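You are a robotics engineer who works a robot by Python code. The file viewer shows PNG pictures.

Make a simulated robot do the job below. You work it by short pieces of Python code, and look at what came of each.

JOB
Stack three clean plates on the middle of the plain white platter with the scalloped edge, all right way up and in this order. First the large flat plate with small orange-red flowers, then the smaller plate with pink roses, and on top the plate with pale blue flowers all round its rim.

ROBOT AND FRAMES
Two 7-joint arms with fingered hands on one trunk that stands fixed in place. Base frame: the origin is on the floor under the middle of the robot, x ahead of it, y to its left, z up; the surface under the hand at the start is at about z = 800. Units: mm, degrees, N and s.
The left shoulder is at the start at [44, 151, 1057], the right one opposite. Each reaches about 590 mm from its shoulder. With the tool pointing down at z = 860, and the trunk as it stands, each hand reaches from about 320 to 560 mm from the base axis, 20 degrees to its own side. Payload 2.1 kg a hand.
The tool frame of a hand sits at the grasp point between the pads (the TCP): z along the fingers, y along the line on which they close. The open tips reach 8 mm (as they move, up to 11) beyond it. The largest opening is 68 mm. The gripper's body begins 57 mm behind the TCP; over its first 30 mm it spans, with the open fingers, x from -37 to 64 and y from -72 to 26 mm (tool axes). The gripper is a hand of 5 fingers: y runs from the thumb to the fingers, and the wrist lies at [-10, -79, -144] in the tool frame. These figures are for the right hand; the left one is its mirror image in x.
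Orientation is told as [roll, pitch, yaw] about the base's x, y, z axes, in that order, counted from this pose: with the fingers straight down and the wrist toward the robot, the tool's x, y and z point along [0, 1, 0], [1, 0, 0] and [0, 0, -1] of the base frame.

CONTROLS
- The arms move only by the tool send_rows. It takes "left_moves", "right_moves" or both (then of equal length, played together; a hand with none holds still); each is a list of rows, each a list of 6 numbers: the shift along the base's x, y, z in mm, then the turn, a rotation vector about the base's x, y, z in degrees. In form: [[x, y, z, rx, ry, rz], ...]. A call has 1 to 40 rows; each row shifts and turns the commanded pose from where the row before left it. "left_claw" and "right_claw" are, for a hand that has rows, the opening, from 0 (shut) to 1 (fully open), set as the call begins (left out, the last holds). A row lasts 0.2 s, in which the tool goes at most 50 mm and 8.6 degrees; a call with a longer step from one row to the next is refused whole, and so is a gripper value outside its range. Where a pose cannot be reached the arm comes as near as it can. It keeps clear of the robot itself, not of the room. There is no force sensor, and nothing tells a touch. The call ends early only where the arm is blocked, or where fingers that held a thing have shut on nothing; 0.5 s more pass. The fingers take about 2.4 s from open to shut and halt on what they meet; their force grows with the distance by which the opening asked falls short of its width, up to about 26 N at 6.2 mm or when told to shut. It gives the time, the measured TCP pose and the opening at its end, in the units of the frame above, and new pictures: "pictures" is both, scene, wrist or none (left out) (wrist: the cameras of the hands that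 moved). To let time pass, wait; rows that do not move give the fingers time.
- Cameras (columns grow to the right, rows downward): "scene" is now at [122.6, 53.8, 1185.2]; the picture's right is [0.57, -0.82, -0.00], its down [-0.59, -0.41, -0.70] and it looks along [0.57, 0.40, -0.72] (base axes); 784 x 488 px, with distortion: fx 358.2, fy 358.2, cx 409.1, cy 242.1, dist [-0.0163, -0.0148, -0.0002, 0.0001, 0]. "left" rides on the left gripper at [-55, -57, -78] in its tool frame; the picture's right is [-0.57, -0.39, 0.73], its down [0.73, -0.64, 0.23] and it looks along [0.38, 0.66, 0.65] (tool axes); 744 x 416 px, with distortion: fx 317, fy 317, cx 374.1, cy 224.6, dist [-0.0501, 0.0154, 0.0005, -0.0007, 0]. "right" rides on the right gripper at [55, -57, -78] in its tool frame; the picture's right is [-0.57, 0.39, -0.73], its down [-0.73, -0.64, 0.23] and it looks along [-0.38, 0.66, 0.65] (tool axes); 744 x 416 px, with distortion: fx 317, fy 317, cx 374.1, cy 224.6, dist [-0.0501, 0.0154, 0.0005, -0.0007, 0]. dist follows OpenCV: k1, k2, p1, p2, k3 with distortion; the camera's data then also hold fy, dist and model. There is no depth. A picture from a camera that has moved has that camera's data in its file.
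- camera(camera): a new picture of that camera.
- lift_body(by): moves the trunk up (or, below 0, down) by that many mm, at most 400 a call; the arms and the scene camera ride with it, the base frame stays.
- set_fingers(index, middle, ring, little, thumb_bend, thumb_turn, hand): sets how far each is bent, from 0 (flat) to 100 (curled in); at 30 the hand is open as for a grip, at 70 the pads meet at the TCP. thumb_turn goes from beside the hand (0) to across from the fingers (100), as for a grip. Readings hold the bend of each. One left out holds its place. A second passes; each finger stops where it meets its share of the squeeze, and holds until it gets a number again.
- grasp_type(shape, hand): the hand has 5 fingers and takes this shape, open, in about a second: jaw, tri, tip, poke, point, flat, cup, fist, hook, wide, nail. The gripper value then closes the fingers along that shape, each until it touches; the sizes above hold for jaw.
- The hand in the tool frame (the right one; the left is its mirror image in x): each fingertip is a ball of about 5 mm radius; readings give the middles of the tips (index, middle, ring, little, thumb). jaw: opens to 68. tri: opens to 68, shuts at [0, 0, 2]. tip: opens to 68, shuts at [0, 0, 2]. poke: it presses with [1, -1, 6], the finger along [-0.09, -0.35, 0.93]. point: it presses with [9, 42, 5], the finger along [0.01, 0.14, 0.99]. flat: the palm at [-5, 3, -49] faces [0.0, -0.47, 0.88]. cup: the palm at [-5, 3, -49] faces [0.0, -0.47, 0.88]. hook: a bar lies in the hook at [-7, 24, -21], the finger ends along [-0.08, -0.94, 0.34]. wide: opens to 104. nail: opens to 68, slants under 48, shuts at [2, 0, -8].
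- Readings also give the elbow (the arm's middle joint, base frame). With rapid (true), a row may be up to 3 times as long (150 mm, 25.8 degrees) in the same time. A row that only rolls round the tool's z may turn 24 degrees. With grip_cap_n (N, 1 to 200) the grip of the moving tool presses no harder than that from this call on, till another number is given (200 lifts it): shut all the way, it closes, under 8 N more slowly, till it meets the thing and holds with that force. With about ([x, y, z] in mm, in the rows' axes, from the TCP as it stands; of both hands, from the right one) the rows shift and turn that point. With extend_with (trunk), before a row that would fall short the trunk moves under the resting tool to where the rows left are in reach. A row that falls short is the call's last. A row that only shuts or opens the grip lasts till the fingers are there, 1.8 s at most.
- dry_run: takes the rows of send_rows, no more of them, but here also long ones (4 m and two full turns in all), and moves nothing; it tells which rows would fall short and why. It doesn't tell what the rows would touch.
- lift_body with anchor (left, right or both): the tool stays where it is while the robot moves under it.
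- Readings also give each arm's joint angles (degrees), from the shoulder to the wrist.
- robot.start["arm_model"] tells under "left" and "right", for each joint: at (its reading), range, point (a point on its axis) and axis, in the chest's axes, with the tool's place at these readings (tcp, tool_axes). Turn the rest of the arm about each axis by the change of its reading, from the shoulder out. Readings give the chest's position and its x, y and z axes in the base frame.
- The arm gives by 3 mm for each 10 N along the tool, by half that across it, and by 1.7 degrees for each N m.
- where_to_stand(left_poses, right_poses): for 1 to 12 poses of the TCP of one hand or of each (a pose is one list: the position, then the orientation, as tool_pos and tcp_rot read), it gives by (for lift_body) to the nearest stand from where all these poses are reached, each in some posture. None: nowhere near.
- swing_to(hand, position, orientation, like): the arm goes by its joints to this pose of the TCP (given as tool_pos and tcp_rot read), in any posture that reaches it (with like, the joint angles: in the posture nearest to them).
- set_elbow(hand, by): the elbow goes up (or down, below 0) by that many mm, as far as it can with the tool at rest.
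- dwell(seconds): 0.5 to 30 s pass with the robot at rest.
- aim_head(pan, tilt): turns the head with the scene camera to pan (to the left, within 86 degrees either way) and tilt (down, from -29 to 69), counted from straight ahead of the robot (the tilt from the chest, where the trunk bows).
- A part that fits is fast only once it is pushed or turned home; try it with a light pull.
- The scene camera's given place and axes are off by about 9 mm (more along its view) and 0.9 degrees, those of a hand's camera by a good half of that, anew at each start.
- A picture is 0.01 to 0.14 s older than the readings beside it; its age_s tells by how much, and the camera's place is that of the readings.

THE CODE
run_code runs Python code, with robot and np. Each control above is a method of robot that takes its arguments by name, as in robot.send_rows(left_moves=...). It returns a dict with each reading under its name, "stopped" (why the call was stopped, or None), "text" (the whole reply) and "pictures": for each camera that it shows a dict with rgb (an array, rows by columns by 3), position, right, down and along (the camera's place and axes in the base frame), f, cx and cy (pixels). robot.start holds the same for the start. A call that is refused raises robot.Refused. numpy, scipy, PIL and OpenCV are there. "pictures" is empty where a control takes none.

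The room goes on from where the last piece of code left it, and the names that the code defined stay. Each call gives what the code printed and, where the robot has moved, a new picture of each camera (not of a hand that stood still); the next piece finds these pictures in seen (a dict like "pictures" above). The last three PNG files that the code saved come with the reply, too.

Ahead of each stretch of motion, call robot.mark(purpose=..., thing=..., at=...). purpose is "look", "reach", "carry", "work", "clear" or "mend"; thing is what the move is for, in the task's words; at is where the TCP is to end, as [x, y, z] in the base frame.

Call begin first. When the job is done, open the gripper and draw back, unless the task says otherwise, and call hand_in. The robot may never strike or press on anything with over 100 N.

Request:
begin()

```text
The code runs in /workdir/runs/start0.
time: 0.0
left_tool_pos: [311.7, 284.7, 1098.1]
left_tcp_rot: [-0.1, 0.1, 0.2]
left_gripper_width: 67.7
left_shape: jaw
left_bend: [30.0, 30.0, 30.0, 30.0, 30.0, 97.0]
left_fingertips: [[-4.2, 38.4, 2.2], [7.4, 39.1, 2.6], [18.4, 39.4, -0.1], [28.1, 37.3, -11.6], [0.4, -39.1, 0.6]]
left_joint angles: [91.4, 68.4, -26.8, 104.5, 80.7, -115.6, 25.8]
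left_elbow: [137.7, 353.0, 1073.4]
right_tool_pos: [394.5, 46.0, 1088.8]
right_tcp_rot: [0.0, 0.1, 0.1]
right_gripper_width: 67.9
right_shape: jaw
right_bend: [30.0, 30.0, 30.0, 30.0, 30.0, 97.0]
right_fingertips: [[4.0, 38.3, 2.3], [-6.6, 38.9, 3.2], [-17.6, 38.7, 0.5], [-27.8, 37.5, -12.2], [-0.2, -38.9, 1.0]]
right_joint angles: [118.9, 3.1, -73.4, 72.6, -108.8, 100.1, -114.4]
right_elbow: [245.4, -140.2, 1149.2]
trunk travel left (down, up): [-298.0, 606.0]
chest position: [28.2, 2.9, 1058.2]
chest axes: [[0.9936, 0.0002, -0.113], [-0.0004, 1.0, -0.002], [0.113, 0.0021, 0.9936]]
head pan, tilt: [34.8, 45.4]
at 0 s; pictures: scene, right, left
```

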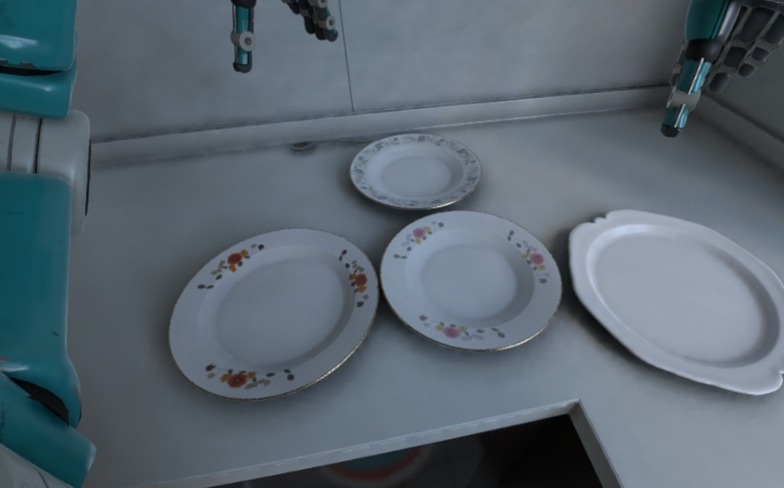

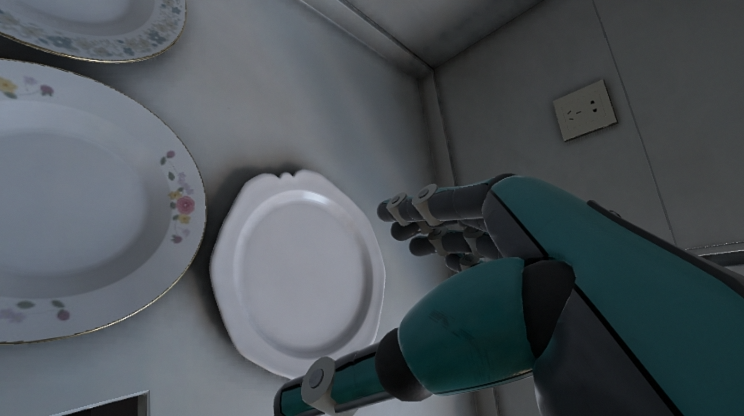

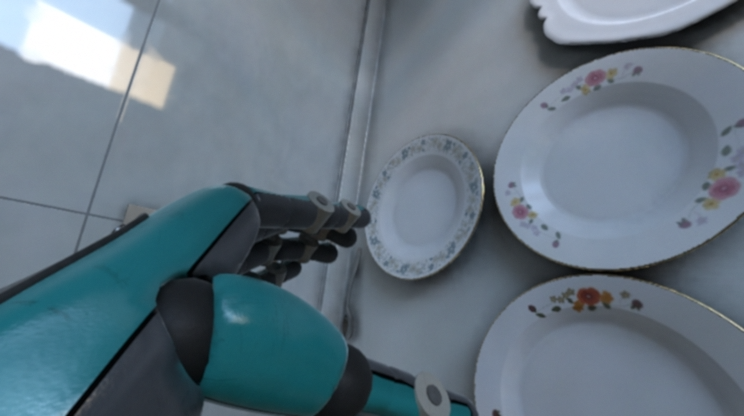

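```python
import json, pickle
from PIL import Image
print(robot.start.keys())
for k,v in robot.start['pictures'].items():
    print(k,{a:(b if a!='rgb' else b.shape) for a,b in v.items()})
    Image.fromarray(v['rgb']).resize((v['rgb'].shape[1]*2,v['rgb'].shape[0]*2),Image.LANCZOS).save(f's0_{k}.png')
print(robot.start['arm_model'])
print([m for m in dir(robot) if not m.startswith('_')])
```

```text
dict_keys(['stopped', 'text', 'time', 'left_tool_pos', 'left_tcp_rot', 'left_gripper_width', 'left_shape', 'left_bend', 'left_fingertips', 'left_joint angles', 'left_elbow', 'right_tool_pos', 'right_tcp_rot', 'right_gripper_width', 'right_shape', 'right_bend', 'right_fingertips', 'right_joint angles', 'right_elbow', 'trunk travel left (down, up)', 'chest position', 'chest axes', 'head pan, tilt', 'pictures', 'arm_model'])
scene {'position': array([ 122.6,   53.8, 1185.2]), 'right': array([ 0.5711, -0.8209, -0.0009]), 'down': array([-0.588 , -0.4083, -0.6983]), 'along': array([ 0.5729,  0.3993, -0.7158]), 'f': 358.2, 'cx': 409.1, 'cy': 242.1, 'fy': 358.2, 'dist': array([-0.0163, -0.0148, -0.0002,  0.0001,  0.    ]), 'model': 'radial', 'age_s': 0.043, 'rgb': (488, 784, 3)}
right {'position': array([ 338.2,  101.6, 1165.6]), 'right': array([ 0.389 , -0.5653,  0.7275]), 'down': array([-0.64  , -0.7338, -0.228 ]), 'along': array([ 0.6627, -0.3769, -0.6471]), 'f': 317.0, 'cx': 374.1, 'cy': 224.6, 'fy': 317.0, 'dist': array([-0.0501,  0.0154,  0.0005, -0.0007,  0.    ]), 'model': 'radial', 'age_s': 0.026, 'rgb': (416, 744, 3)}
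left {'position': array([ 254.1,  229.1, 1178.7]), 'right': array([-0.387 , -0.5652, -0.7285]), 'down': array([-0.6405,  0.7331, -0.2285]), 'along': array([ 0.6633,  0.3782, -0.6458]), 'f': 317.0, 'cx': 374.1, 'cy': 224.6, 'fy': 317.0, 'dist': array([-0.0501,  0.0154,  0.0005, -0.0007,  0.    ]), 'model': 'radial', 'age_s': 0.042, 'rgb': (416, 744, 3)}
{'left': {'at': [91.38, 68.37, -26.84, 104.46, 80.74, -115.57, 25.78], 'range': [[-66.0, 170.0], [-23.0, 147.0], [-147.0, 147.0], [2.0, 144.0], [-164.0, 164.0], [-115.0, 115.0], [-172.0, 172.0]], 'point': [[15.3, 89.5, 0.1], [15.3, 148.7, 0.2], [39.4, 209.6, 1.0], [105.7, 347.5, 25.8], [135.9, 343.8, 88.1], [175.6, 289.6, 207.6], [213.6, 289.8, 167.8]], 'axis': [[0.0002, -1.0, -0.002], [-0.0284, -0.002, 0.9996], [-0.3682, -0.9297, -0.0124], [0.842, -0.3278, -0.4284], [-0.2898, 0.395, -0.8718], [-0.3136, -0.8998, -0.3034], [-0.6906, -0.0032, 0.7233]], 'slides': [False, False, False, False, False, False, False], 'tcp': [271.1, 280.3, 73.9], 'tool_axes': [[-0.0011, 1.0, 0.0034], [0.9932, 0.0007, 0.1162], [0.1162, 0.0035, -0.9932]]}, 'right': {'at': [118.87, 3.14, -73.38, 72.61, -108.8, 100.1, -114.37], 'range': [[-66.0, 170.0], [-23.0, 147.0], [-147.0, 147.0], [2.0, 144.0], [-164.0, 164.0], [-115.0, 115.0], [-172.0, 172.0]], 'point': [[15.3, -93.8, -0.3], [15.3, -153.0, -0.4], [72.5, -156.6, 31.4], [203.5, -140.9, 112.7], [236.3, -91.7, 148.8], [259.8, 31.1, 205.0], [297.8, 31.3, 165.2]], 'axis': [[0.0002, -1.0, -0.002], [0.4867, 0.0019, -0.8736], [0.8723, -0.0556, 0.4859], [-0.48, -0.2873, 0.8289], [0.1714, 0.8959, 0.4098], [-0.6597, 0.4134, -0.6277], [0.6903, 0.0031, -0.7235]], 'slides': [False, False, False, False, False, False, False], 'tcp': [355.2, 41.6, 71.3], 'tool_axes': [[-0.0016, 1.0, 0.0028], [0.9933, 0.0013, 0.1159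], [0.1159, 0.003, -0.9933]]}}
['Refused', 'start']
at 0 s; pictures: s0_scene.png, s0_right.png, s0_left.png
```

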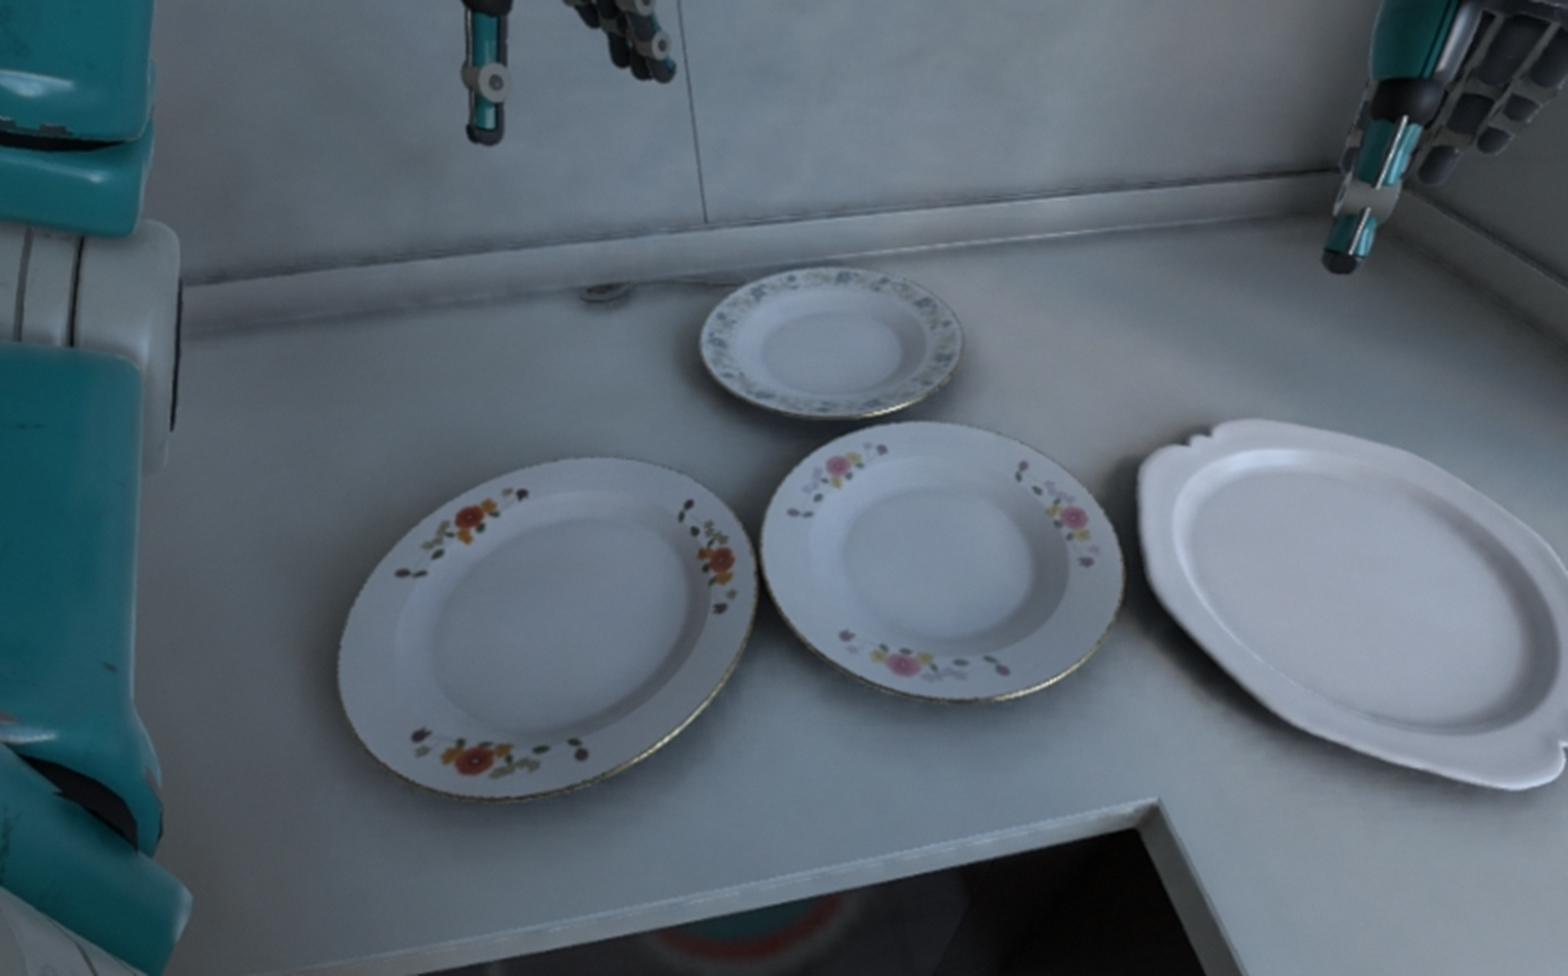

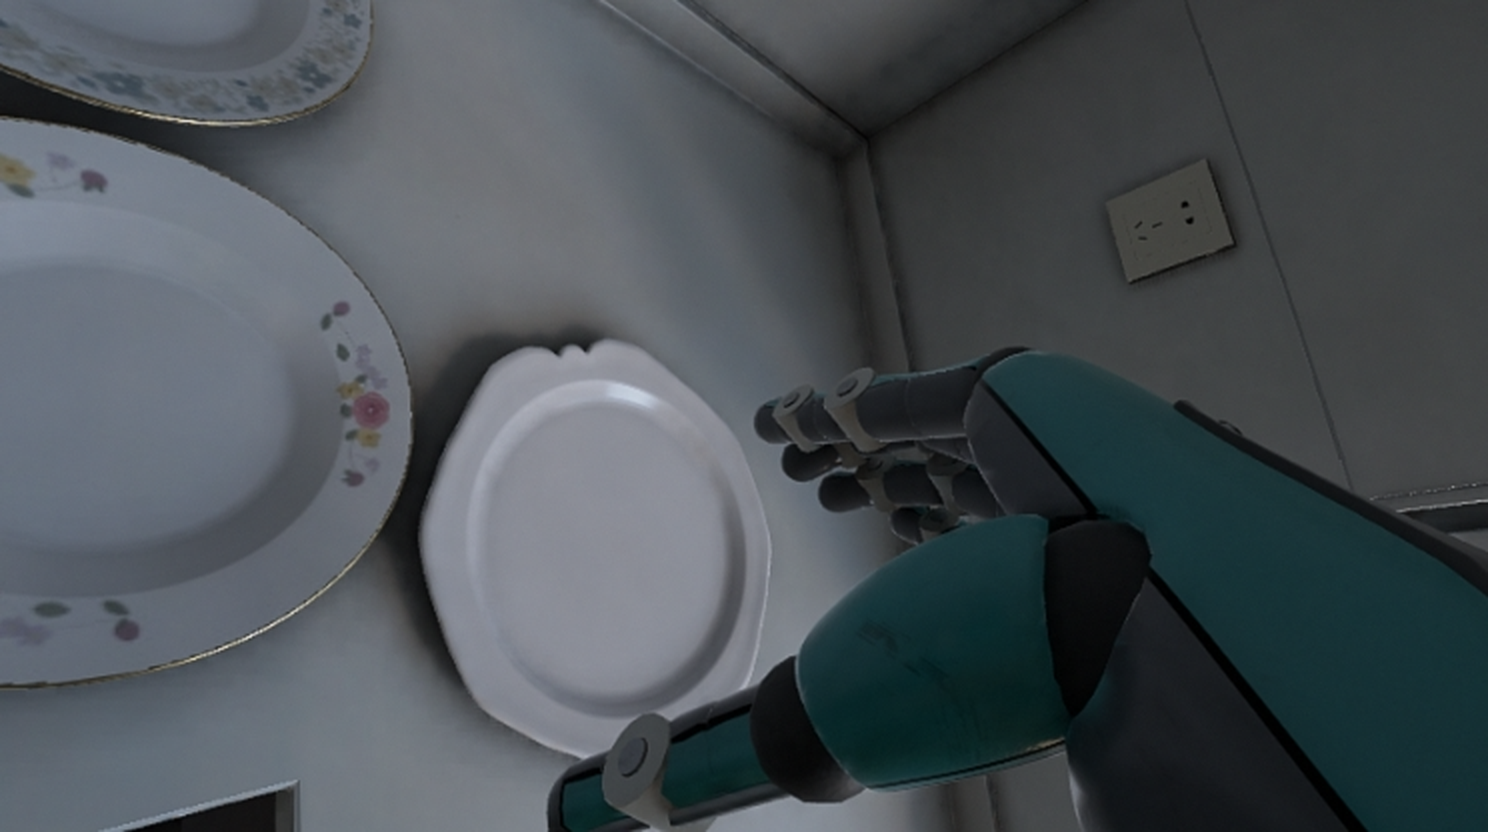

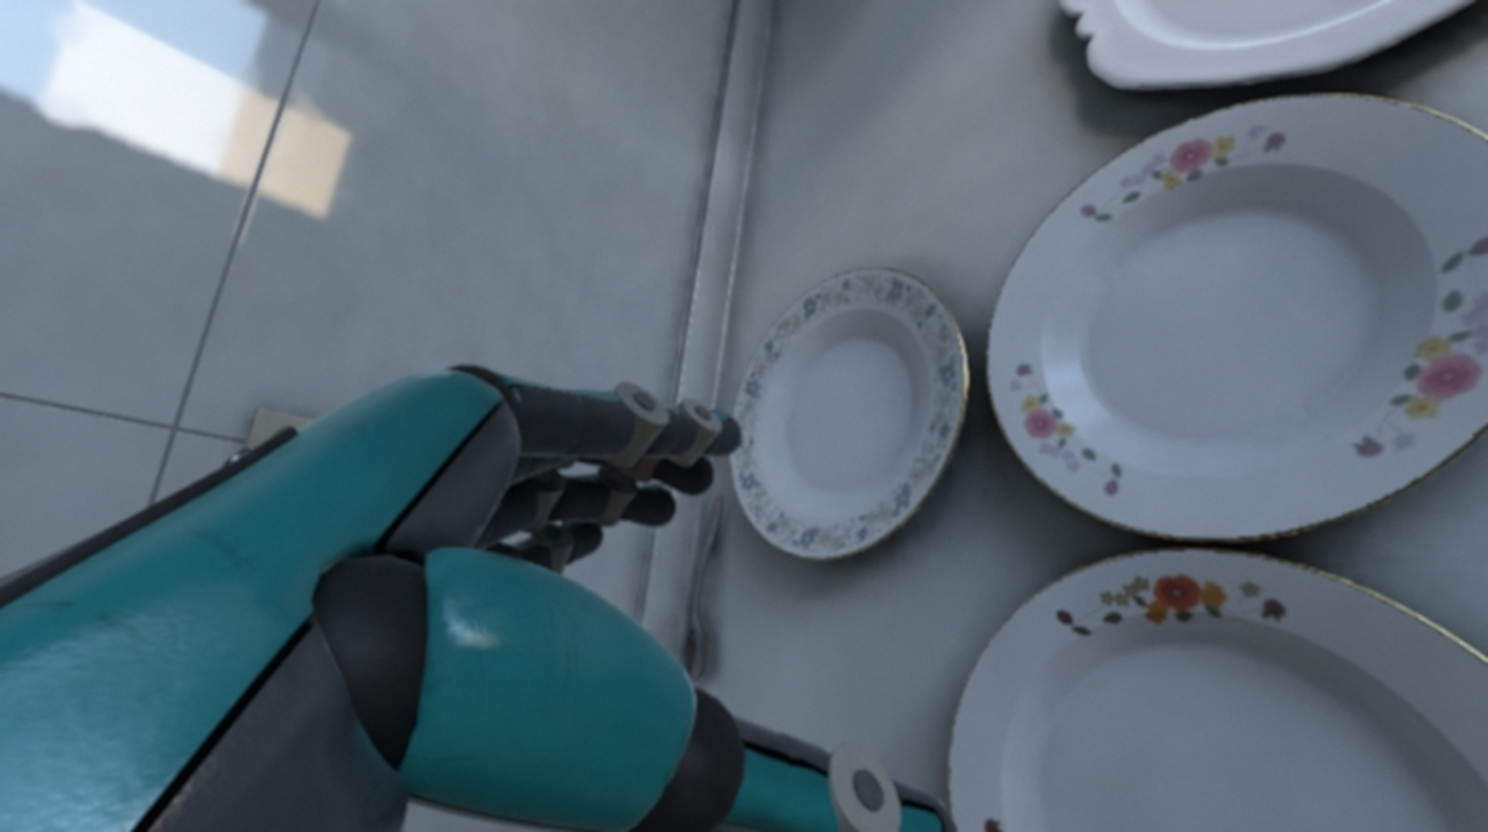

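```python
import cv2
from scipy.optimize import least_squares
from scipy.spatial.transform import Rotation as Rot
from scipy import ndimage as ndi
P0=robot.start['pictures']
def K(c): return np.array([[c['f'],0,c['cx']],[0,c.get('fy',c['f']),c['cy']],[0,0,1.]])
def Rc(c): return np.array([c['right'],c['down'],c['along']])
def rays(c,uv):
    uv=np.atleast_2d(np.array(uv,float))
    n=cv2.undistortPoints(uv.reshape(-1,1,2),K(c),np.array(c['dist'],float)).reshape(-1,2)
    d=np.c_[n,np.ones(len(n))]@Rc(c)
    return d/np.linalg.norm(d,axis=1)[:,None]
def onz(c,uv,z):
    d=rays(c,uv); p=np.array(c['position'])
    return p+d*((z-p[2])/d[:,2])[:,None]
def proj(c,X):
    X=np.atleast_2d(np.array(X,float))
    q=(X-np.array(c['position']))@Rc(c).T
    x=q[:,0]/q[:,2];y=q[:,1]/q[:,2]
    k1,k2,p1,p2,k3=c['dist']; r2=x*x+y*y
    s=1+k1*r2+k2*r2**2+k3*r2**3
    xd=x*s+2*p1*x*y+p2*(r2+2*x*x); yd=y*s+p1*(r2+2*y*y)+2*p2*x*y
    return np.c_[c['f']*xd+c['cx'],c.get('fy',c['f'])*yd+c['cy']]
def tri(obs):
    A=np.zeros((3,3));b=np.zeros(3)
    for c,uv in obs:
        d=rays(c,uv)[0];M=np.eye(3)-np.outer(d,d);A+=M;b+=M@np.array(c['position'])
    X=np.linalg.solve(A,b)
    return X,[np.round(proj(c,X)[0]-uv,1) for c,uv in obs]
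def crop(c,box,s,name,gain=1.0):
    im=c['rgb'] if isinstance(c,dict) else c
    x0,y0,x1,y1=box
    a=np.clip(im[y0:y1,x0:x1].astype(float)*gain,0,255).astype(np.uint8)
    Image.fromarray(a).resize(((x1-x0)*s,(y1-y0)*s),Image.BICUBIC).save(name)
S,Rr,L=P0['scene'],P0['right'],P0['left']
h=lambda x,y:np.array([x/2-0.25,y/2-0.25])
print('pink A',tri([(S,h(1074,517)),(Rr,h(371,409)),(L,h(1191,155))]))
print('pink B',tri([(S,h(838,466)),(L,h(1041,424))]))
print('pink C',tri([(S,h(903,663)),(L,h(1449,377))]))
print('orange',tri([(S,h(721,559)),(L,h(1177,593))]))
print('corner',tri([(S,h(1158,798)),(Rr,h(298,782))]))
print('notch',tri([(S,h(1200,436)),(Rr,h(572,346))]))
for n,pts in dict(big=[(338,670),(590,457),(758,570),(500,802)],pink=[(761,550),(920,421),(1125,575),(965,702)],blue=[(700,342),(830,266),(964,342),(835,418)],plat=[(1200,436),(1562,748),(1140,520),(1300,725),(1440,468)]).items():
    print(n,np.round(onz(S,[h(*p) for p in pts],822)))
print(onz(S,[h(1158,798),h(280,970),h(1245,975)],800))
print(onz(S,[h(190,335),h(700,268),h(1330,215),h(1560,370)],800))
```

```text
pink A (array([489.57511313, 100.85290779, 818.99900213]), [array([-3. , -1.1]), array([3.4, 3.8]), array([-1.2,  0.4])])
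pink B (array([444.90330642, 260.81779602, 812.80398433]), [array([ 0.1, -0. ]), array([-0.,  0.])])
pink C (array([328.32684838, 138.04613696, 813.24174567]), [array([-0.5,  0.2]), array([-0.3, -0.7])])
orange (array([329.91830308, 277.39063885, 809.13733866]), [array([ 0.2, -0.1]), array([0. , 0.3])])
corner (array([348.74837746,  -8.34687488, 786.80091696]), [array([-5.3, -1.4]), array([5.7, 2.1])])
notch (array([620.38011052,  53.47787972, 820.46139266]), [array([-4.8, -0.4]), array([4.3, 2.8])])
big [[135. 398. 822.]
 [340. 411. 822.]
 [329. 245. 822.]
 [142. 261. 822.]]
pink [[343. 253. 822.]
 [515. 231. 822.]
 [458.  52. 822.]
 [323.  96. 822.]]
blue [[498. 443. 822.]
 [673. 423. 822.]
 [630. 252. 822.]
 [480. 287. 822.]]
plat [[ 622.   47.  822.]
 [ 479. -187.  822.]
 [ 510.   58.  822.]
 [ 413.  -60.  822.]
 [ 690. -112.  822.]]
[[343.0065543  -11.45401178 800.        ]
 [ 31.14278233 294.23398978 800.        ]
 [284.91433003 -70.23939696 800.        ]]
[[ 248.46712158  888.67829787  800.        ]
 [ 624.18696728  557.7332847   800.        ]
 [1163.13782467   19.02748642  800.        ]
 [ 947.78013926 -213.9981728   800.        ]]
at 0 s; pictures: none, as the robot has not moved
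```

```python
robot.mark(purpose="look",thing="white platter with the scalloped edge",at=[394.5,46.0,1088.8])
r=robot.aim_head(pan=0,tilt=45)
print(r['text'])
S1=r['pictures']['scene']
crop(S1,(0,0,784,488),2,'s1.png',1.3)
```

```text
time: 1.4
left_tool_pos: [311.4, 284.9, 1098.4]
left_tcp_rot: [-0.2, 0.1, 0.2]
left_gripper_width: 67.7
left_shape: jaw
left_bend: [30.0, 30.0, 30.0, 30.0, 30.0, 97.0]
left_fingertips: [[-4.2, 38.4, 2.2], [7.4, 39.1, 2.6], [18.4, 39.4, -0.1], [28.1, 37.3, -11.6], [0.4, -39.1, 0.6]]
left_joint angles: [91.5, 68.4, -26.8, 104.3, 80.8, -115.7, 25.7]
left_elbow: [137.7, 353.0, 1073.4]
right_tool_pos: [394.7, 46.0, 1089.0]
right_tcp_rot: [0.0, 0.1, 0.1]
right_gripper_width: 67.9
right_shape: jaw
right_bend: [30.0, 30.0, 30.0, 30.0, 30.0, 97.0]
right_fingertips: [[4.0, 38.3, 2.3], [-6.6, 38.9, 3.2], [-17.6, 38.7, 0.5], [-27.8, 37.5, -12.2], [-0.2, -38.9, 1.0]]
right_joint angles: [118.9, 3.0, -73.4, 72.3, -108.8, 100.1, -114.6]
right_elbow: [245.4, -140.2, 1149.2]
trunk travel left (down, up): [-298.0, 606.0]
chest position: [28.3, 2.8, 1058.2]
chest axes: [[0.9936, -0.0002, -0.113], [0.0, 1.0, -0.002], [0.113, 0.0019, 0.9936]]
head pan, tilt: [-0.1, 45.0]
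at 1 s; pictures: scene, s1.png
```

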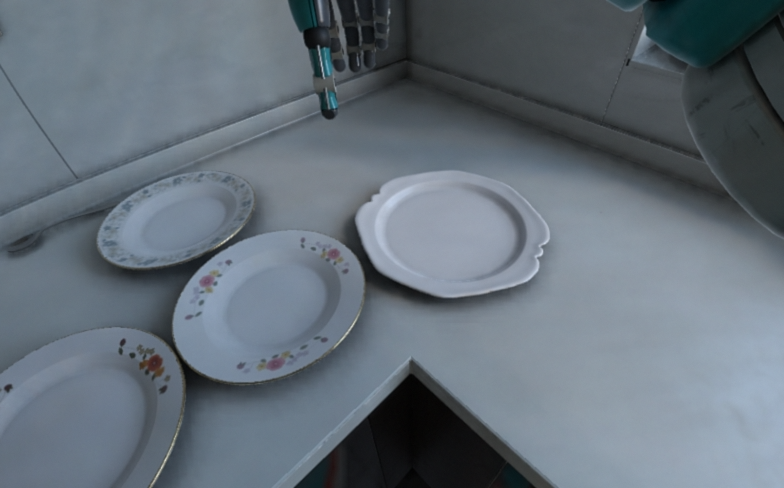

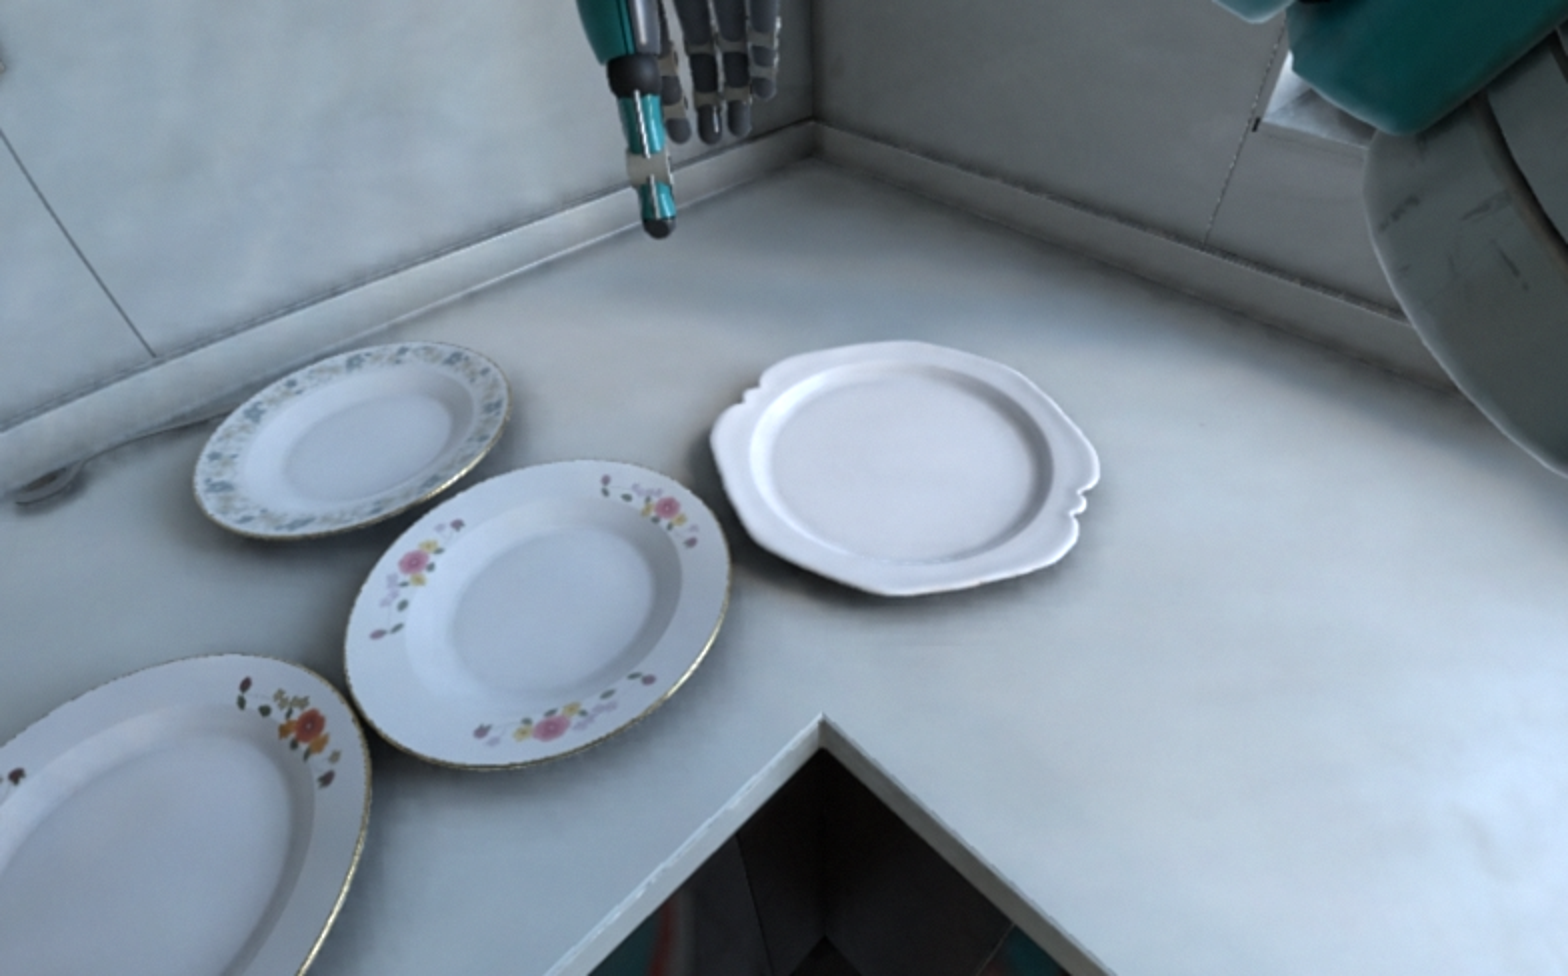

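```python
def topview(c,z,xr=(50,800),yr=(-300,600),s=1.0):
    xs=np.arange(xr[1],xr[0],-1/s); ys=np.arange(yr[1],yr[0],-1/s)
    Y,X=np.meshgrid(ys,xs)
    Pw=np.c_[X.ravel(),Y.ravel(),np.full(X.size,z)]
    uv=proj(c,Pw)
    q=(Pw-c['position'])@Rc(c).T
    bad=(q[:,2]<=0)|(np.hypot(q[:,0],q[:,1])/np.abs(q[:,2])>1.7)
    uv[bad]=-10
    return cv2.remap(c['rgb'],uv[:,0].reshape(X.shape).astype(np.float32),uv[:,1].reshape(X.shape).astype(np.float32),cv2.INTER_CUBIC)
ims=[topview(c,818) for c in (S,S1,Rr,L)]
for im in ims:
    for x in range(100,800,100): cv2.line(im,(0,800-x),(900,800-x),(255,255,0),1); cv2.putText(im,str(x),(0,800-x),0,0.5,(255,255,0))
    for y in range(-200,600,100): cv2.line(im,(600-y,0),(600-y,750),(255,255,0),1); cv2.putText(im,str(y),(600-y,12),0,0.5,(255,255,0))
Image.fromarray(np.vstack([np.hstack(ims[:2]),np.hstack(ims[2:])])).save('top.png')
print({k:v for k,v in S1.items() if k!='rgb'})
R0=np.array([[0,1,0],[1,0,0],[0,0,-1.]]).T
def Rtool(rpy): return Rot.from_euler('xyz',rpy,degrees=True).as_matrix()@R0
def rpy_of(R): return Rot.from_matrix(R@R0.T).as_euler('xyz',degrees=True)
def tips(r,hand): return np.array(r[hand+'_tool_pos'])+np.array(r[hand+'_fingertips'])@Rtool(r[hand+'_tcp_rot']).T
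st=robot.start
print(proj(S,tips(st,'left'))*2,proj(S,tips(st,'right'))*2,proj(S1,tips(r,'right'))*2,proj(L,tips(st,'left'))*2,proj(Rr,tips(st,'right'))*2,sep='\n')
r1=r
```

```text
{'position': array([ 139.2,    2.2, 1186. ]), 'right': array([-0.0016, -1.    ,  0.002 ]), 'down': array([-7.101e-01, -2.000e-04, -7.041e-01]), 'along': array([ 0.7041, -0.0025, -0.7101]), 'f': 358.2, 'cx': 409.1, 'cy': 242.1, 'fy': 358.2, 'dist': array([-0.0163, -0.0148, -0.0002,  0.0001,  0.    ]), 'model': 'radial', 'age_s': 0.039}
[[678.02660879  74.9954677 ]
 [658.27430741  70.86956095]
 [638.33053739  59.16122091]
 [612.65522821  25.51248981]
 [512.04798256 126.82397395]]
[[1331.03444854  165.85539002]
 [1362.65153824  175.58942905]
 [1401.41924497  176.45715985]
 [1455.77882536  147.88575039]
 [1311.70891176  252.01822896]]
[[693.52720391 127.91580765]
 [721.0983242  129.70373155]
 [748.77099788 122.55080007]
 [773.61642639  87.9861307 ]
 [676.43204984 211.18659114]]
[[720.75323651 427.01106246]
 [692.65972536 464.38010864]
 [657.39349367 496.05704884]
 [595.0254074  524.25400858]
 [896.18313339 795.76536025]]
[[787.80490214 426.99600257]
 [811.90568738 462.56152774]
 [847.32995947 496.41164017]
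 [918.60049741 522.92845132]
 [611.02845187 807.51648955]]
at 1 s; pictures: top.png
```

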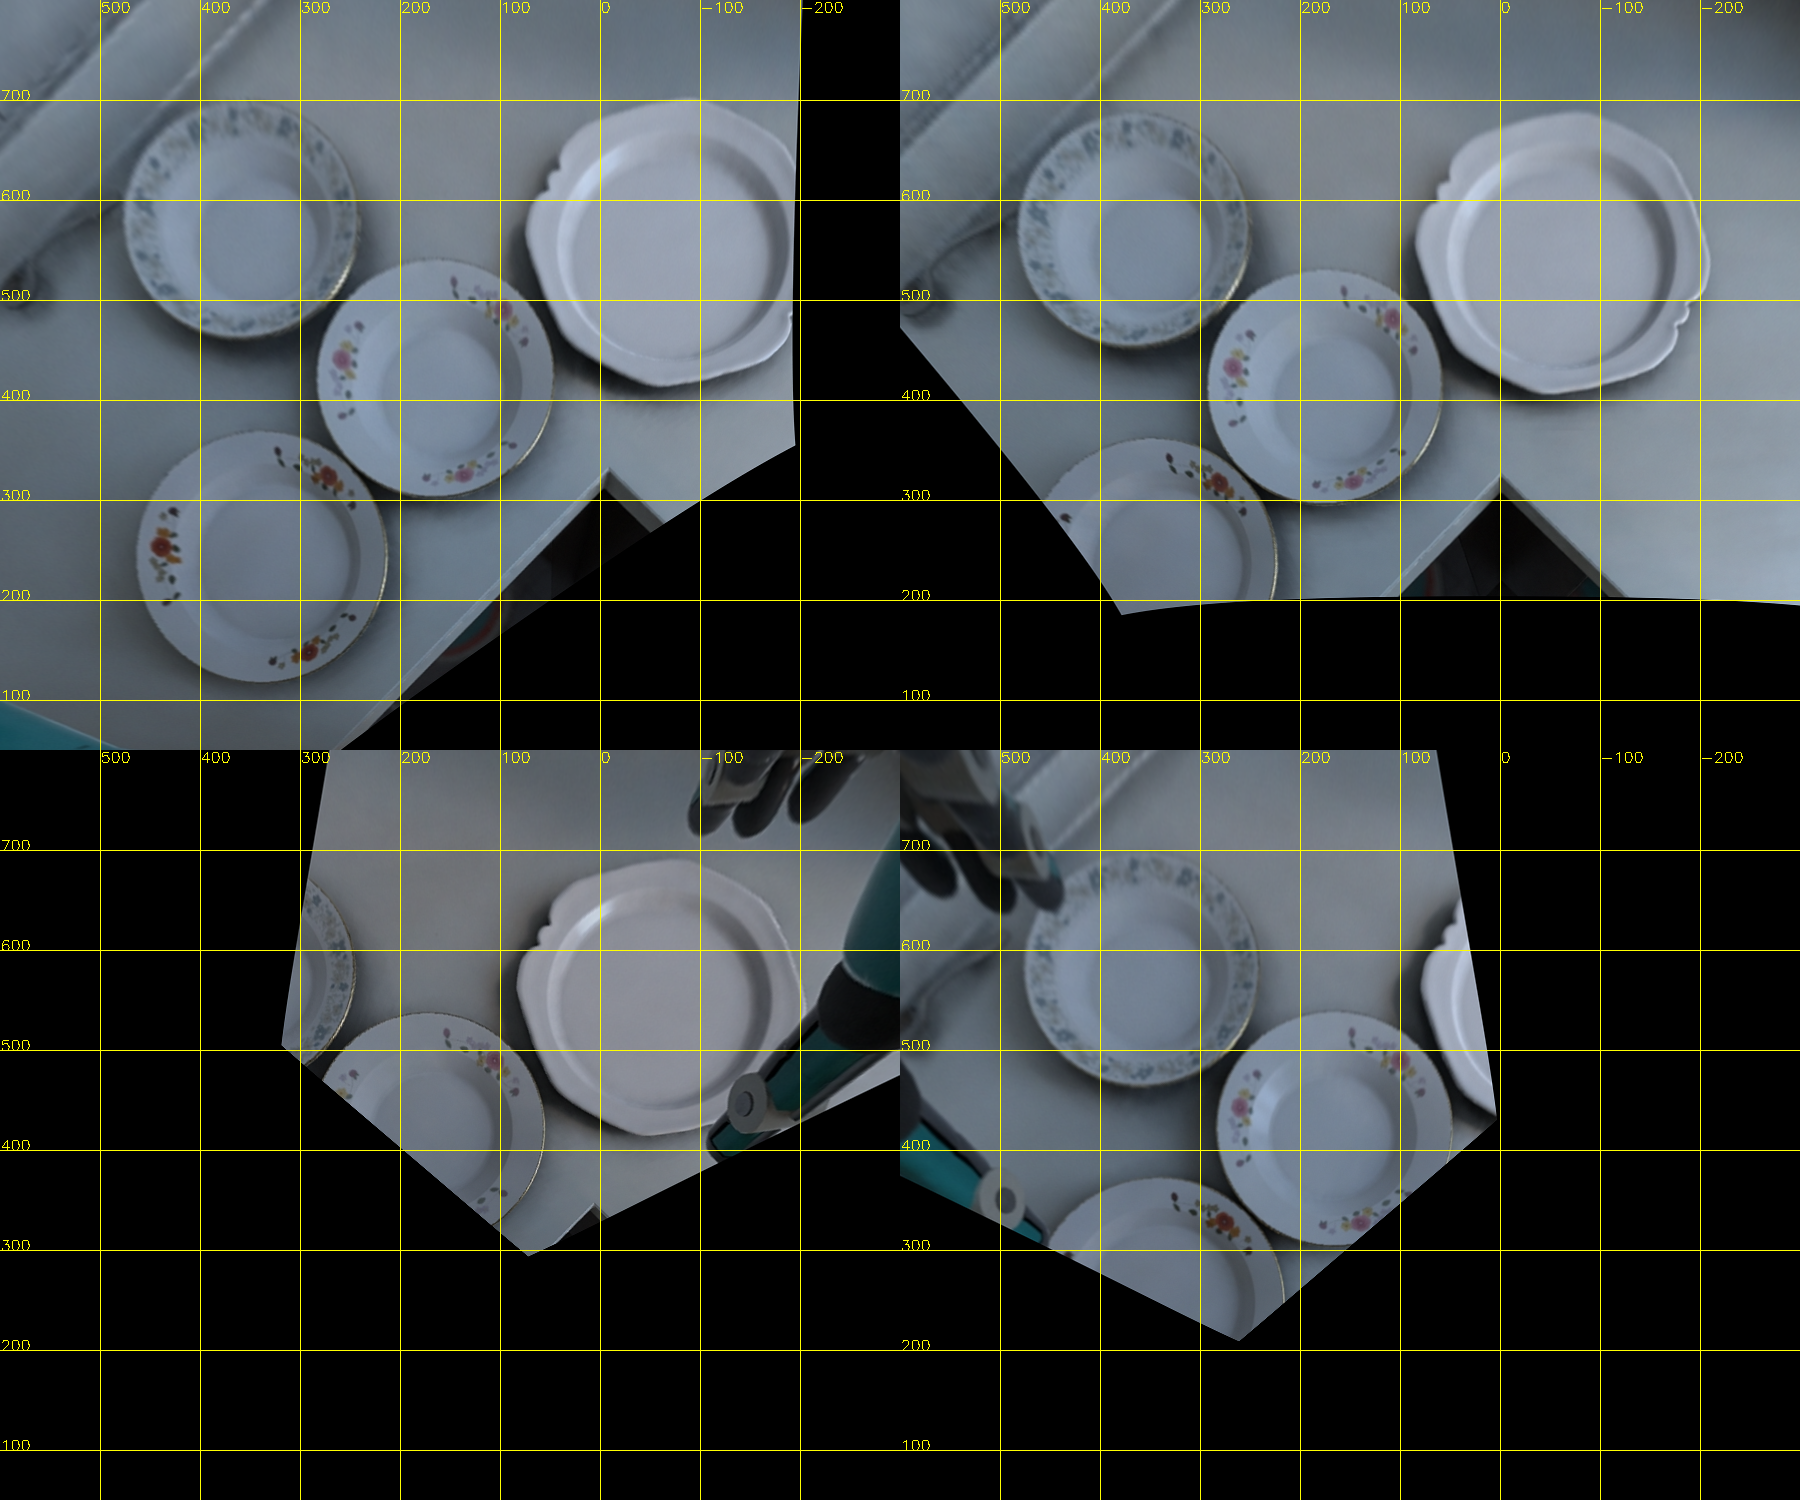

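```python
def shot(cam,n=4):
    rs=[robot.camera(camera=cam) for _ in range(n)]
    c=dict(rs[-1]['pictures'][cam])
    c['rgb']=np.mean([x['pictures'][cam]['rgb'] for x in rs],axis=0).round().astype(np.uint8)
    c['name']=cam
    return c,rs[-1]
S2,rr=shot('scene'); print(rr['text'])
R2,_=shot('right'); L2,_=shot('left')
for c in (S2,R2,L2): print(c['position'],c['along'])
S['name']='scene';Rr['name']='right';L['name']='left'
def gridcrop(c,box,s,gain=1.5,step=10,pts=None):
    x0,y0,x1,y1=box
    a=np.clip(c['rgb'][y0:y1,x0:x1].astype(float)*gain,0,255).astype(np.uint8)
    a=cv2.resize(a,None,fx=s,fy=s,interpolation=cv2.INTER_CUBIC)
    for x in range((x0//step+1)*step,x1,step):
        X=int((x-x0+0.5)*s); cv2.line(a,(X,0),(X,8),(255,255,0),1); cv2.putText(a,str(x),(X-12,20),0,0.4,(255,255,0))
        for y in range((y0//step+1)*step,y1,step): cv2.circle(a,(X,int((y-y0+0.5)*s)),1,(255,255,0),-1)
    for y in range((y0//step+1)*step,y1,step):
        Y=int((y-y0+0.5)*s); cv2.line(a,(0,Y),(8,Y),(255,255,0),1); cv2.putText(a,str(y),(10,Y+4),0,0.4,(255,255,0))
    if pts is not None:
        for u,v in pts: cv2.circle(a,(int((u-x0+0.5)*s),int((v-y0+0.5)*s)),2,(255,0,0),-1)
    return a
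def sheet(ims,name,cols=3):
    H=max(i.shape[0] for i in ims);W=max(i.shape[1] for i in ims)
    rows=(len(ims)+cols-1)//cols
    o=np.zeros((H*rows,W*cols,3),np.uint8)
    for k,i in enumerate(ims): o[k//cols*H:k//cols*H+i.shape[0],k%cols*W:k%cols*W+i.shape[1]]=i
    Image.fromarray(o).save(name)
sheet([gridcrop(S,(220,0,350,90),6,2),gridcrop(S,(645,55,775,145),6,2),gridcrop(S2,(290,35,420,125),6,2),gridcrop(L2,(260,185,390,290),6,2),gridcrop(R2,(360,180,490,285),6,2.5)],'a.png',2)
```

```text
taken
[ 139.2    2.2 1186. ] [ 0.7041 -0.0025 -0.7101]
[ 338.4  101.6 1165.8] [ 0.6621 -0.3775 -0.6473]
[ 253.9  229.4 1179.1] [ 0.6624  0.3778 -0.6469]
at 1 s; pictures: a.png
```

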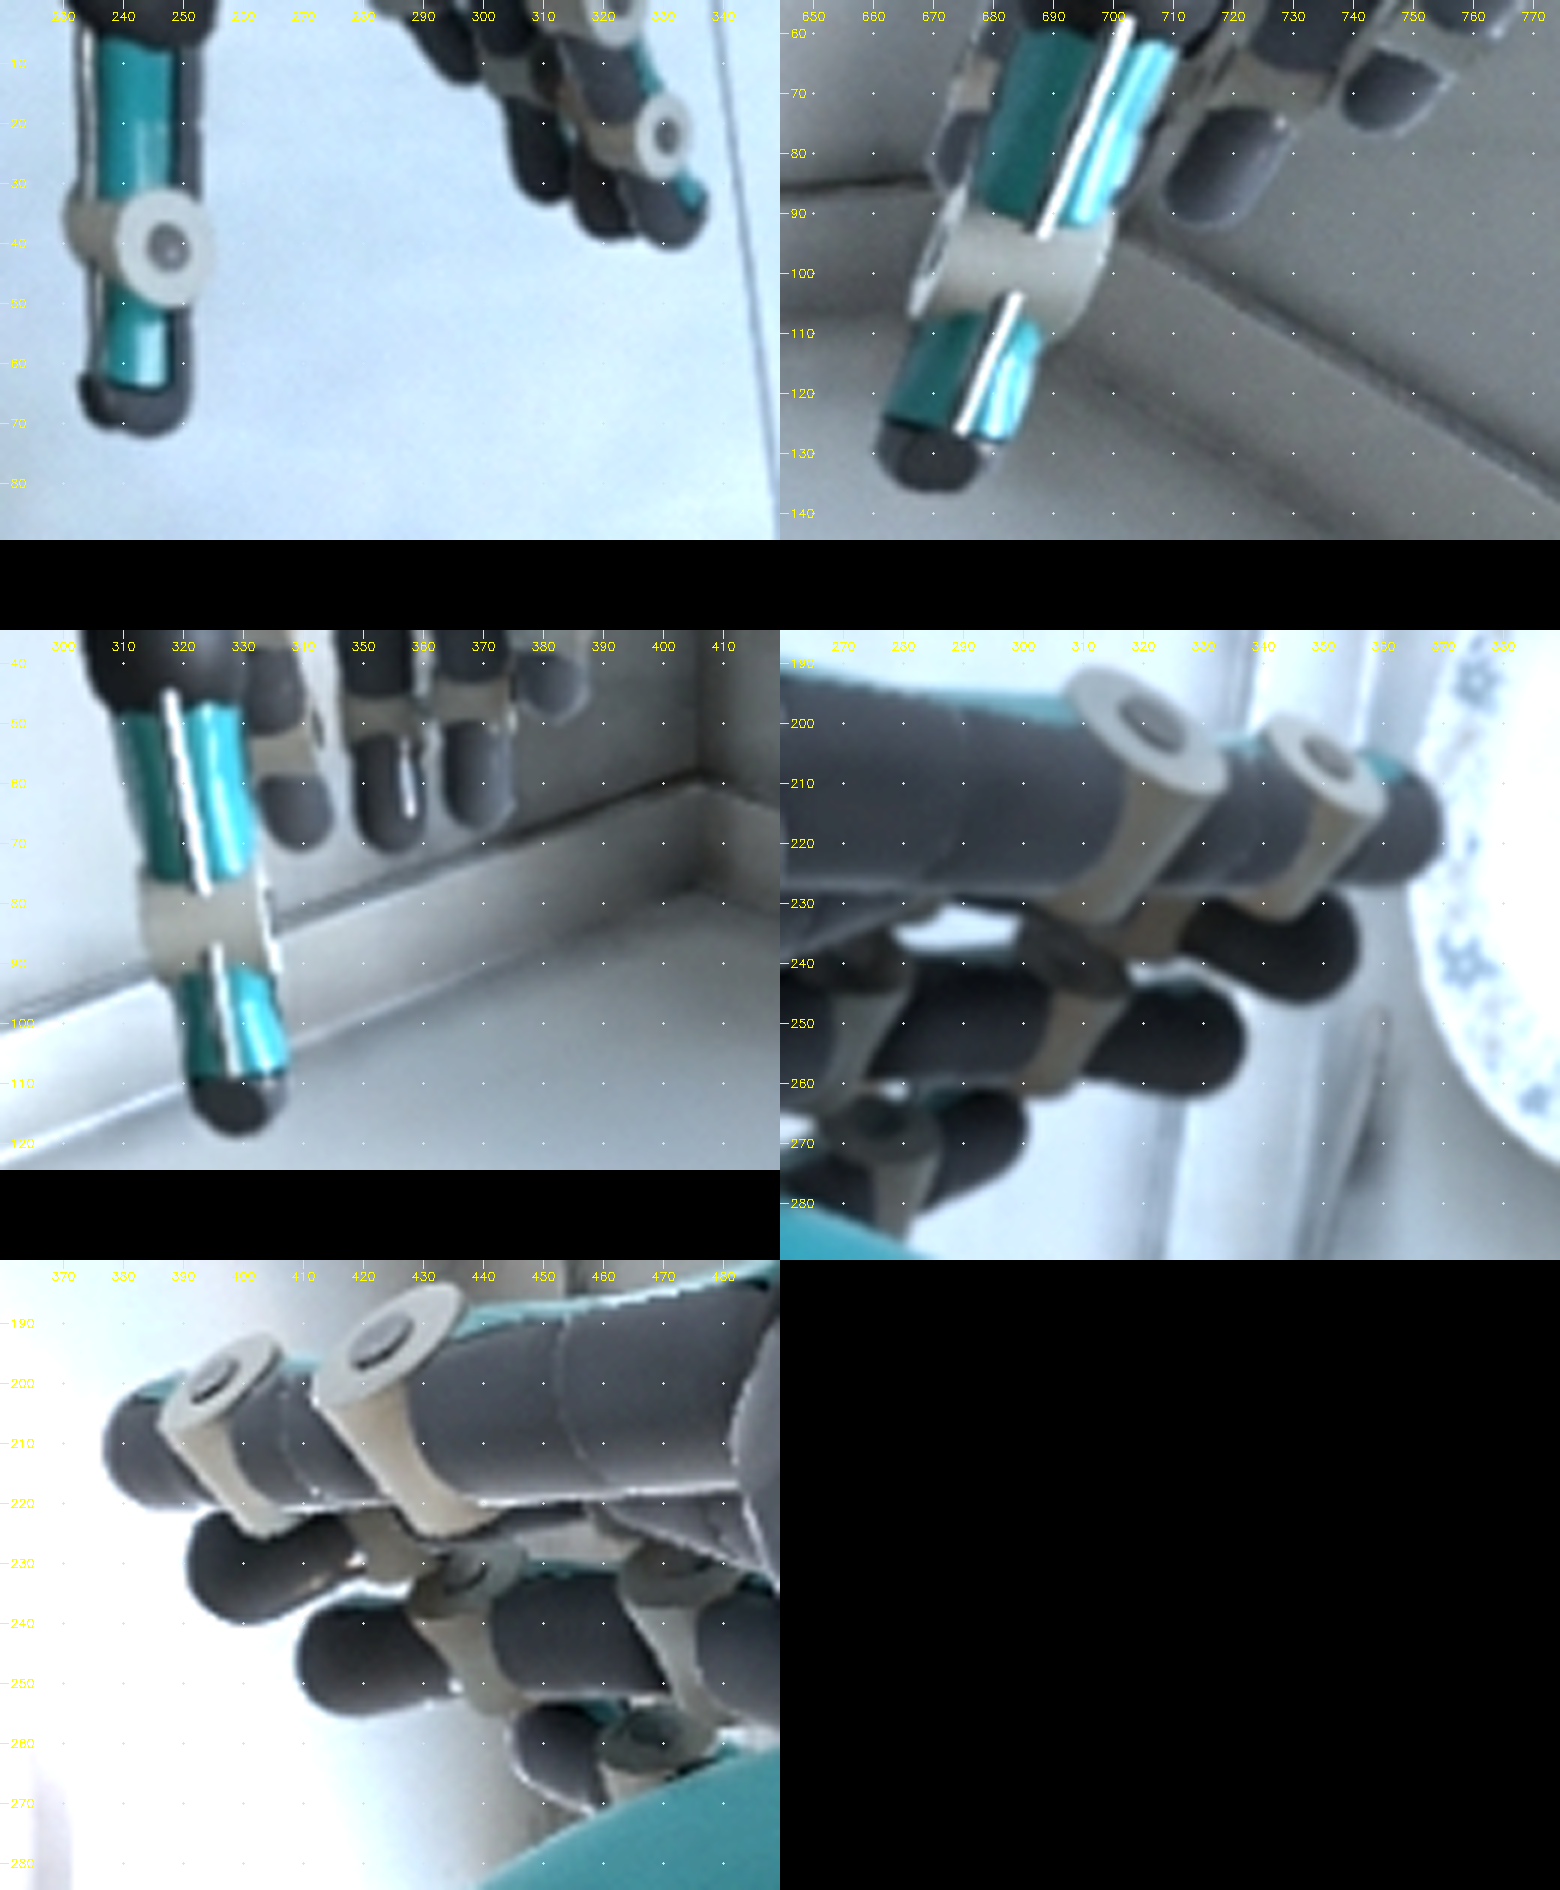

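```python
def circ(cx,cy,z,r,n=90):
    t=np.linspace(0,2*np.pi,n,endpoint=False); return np.c_[cx+r*np.cos(t),cy+r*np.sin(t),np.full(n,z)]
def edgepts(c,cir,w=5,n=120,chan=2,mask=None):
    P=circ(*cir,n=n); uv=proj(c,P); 
    q=(P-c['position'])@Rc(c).T
    ok=(q[:,2]>0)&(np.hypot(q[:,0],q[:,1])/np.abs(q[:,2])<1.7)
    tg=np.roll(uv,-1,0)-np.roll(uv,1,0); nr=np.c_[tg[:,1],-tg[:,0]]; nr/=np.linalg.norm(nr,axis=1)[:,None]
    out=proj(c,circ(cir[0],cir[1],cir[2],cir[3]+1,n=n))-uv
    nr*=np.sign((nr*out).sum(1))[:,None]
    g=ndi.gaussian_filter(c['rgb'][:,:,chan].astype(float),0.6)
    H,W=g.shape; res=[]
    s=np.arange(-w,w+.01,0.1)
    for p,nn,o in zip(uv,nr,ok):
        if not(o and w+2<p[0]<W-w-3 and w+2<p[1]<H-w-3): continue
        if mask is not None and not mask(p): continue
        t=np.array([-nn[1],nn[0]])
        pr=np.mean([ndi.map_coordinates(g,[p[1]+s*nn[1]+k*t[1],p[0]+s*nn[0]+k*t[0]],order=1) for k in (-1.5,-.75,0,.75,1.5)],axis=0)
        d=ndi.gaussian_filter1d(pr,4,order=1); i=np.argmin(d)
        if 3<i<len(s)-4 and d[i]<-0.15: res.append(p+s[i]*nn)
    return np.array(res)
def fitcirc(c,uv,z,x0,fixr=None):
    P=onz(c,uv,z)
    f=lambda p: np.hypot(P[:,0]-p[0],P[:,1]-p[1])-(p[2] if fixr is None else fixr)
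    s=least_squares(f,x0,loss='cauchy',f_scale=0.7)
    if fixr is not None: s.x[2]=fixr
    return s.x,f(s.x)
init={('S','big'):(244,338,125),('S','pink'):(422,165,118),('S','blue'):(579,358,118),
('S2','big'):(237,347,125),('S2','pink'):(413,175,117),('S2','blue'):(570,366,117),
('R2','pink'):(421,172,117),('R2','blue'):(578,361,117),
('L2','big'):(250,339,124),('L2','pink'):(422,166,117),('L2','blue'):(581,359,117)}
C=dict(S=S,S2=S2,R2=R2,L2=L2); E={}
vis={k:cv2.resize(v['rgb'],None,fx=2,fy=2,interpolation=cv2.INTER_CUBIC) for k,v in C.items()}
for (cn,pn),x in init.items():
    c=C[cn]
    for w in (5,3,2.5):
        uv=edgepts(c,(x[0],x[1],818,x[2]),w=w); x,res=fitcirc(c,uv,818,x)
    uv=uv[np.abs(res)<2]; E[cn,pn]=uv
    print(cn,pn,np.round(x,1),len(uv),np.round(np.std(res[np.abs(res)<2]),2))
    for u,v in uv: cv2.circle(vis[cn],(int(u*2+1),int(v*2+1)),1,(255,0,0),-1)
sheet([vis['S'],vis['S2']],'a.png',1);sheet([vis['R2'],vis['L2']],'b.png',1)
```

```text
S big [243.5 338.6 125.1] 118 0.67
S pink [422.1 165.  118.3] 120 0.72
S blue [580.8 360.  117. ] 105 0.6
S2 big [236.8 347.4 124.6] 54 0.65
S2 pink [414.  175.9 116.8] 117 0.79
S2 blue [570.5 367.4 115.2] 109 0.57
R2 pink [420.4 172.2 116.5] 66 0.47
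R2 blue [577.4 365.  118.4] 34 0.61
L2 big [245.9 341.8 126.3] 50 0.28
L2 pink [421.8 165.7 117.3] 98 0.62
L2 blue [581.6 359.2 116.4] 104 0.44
at 1 s; pictures: a.png, b.png
```

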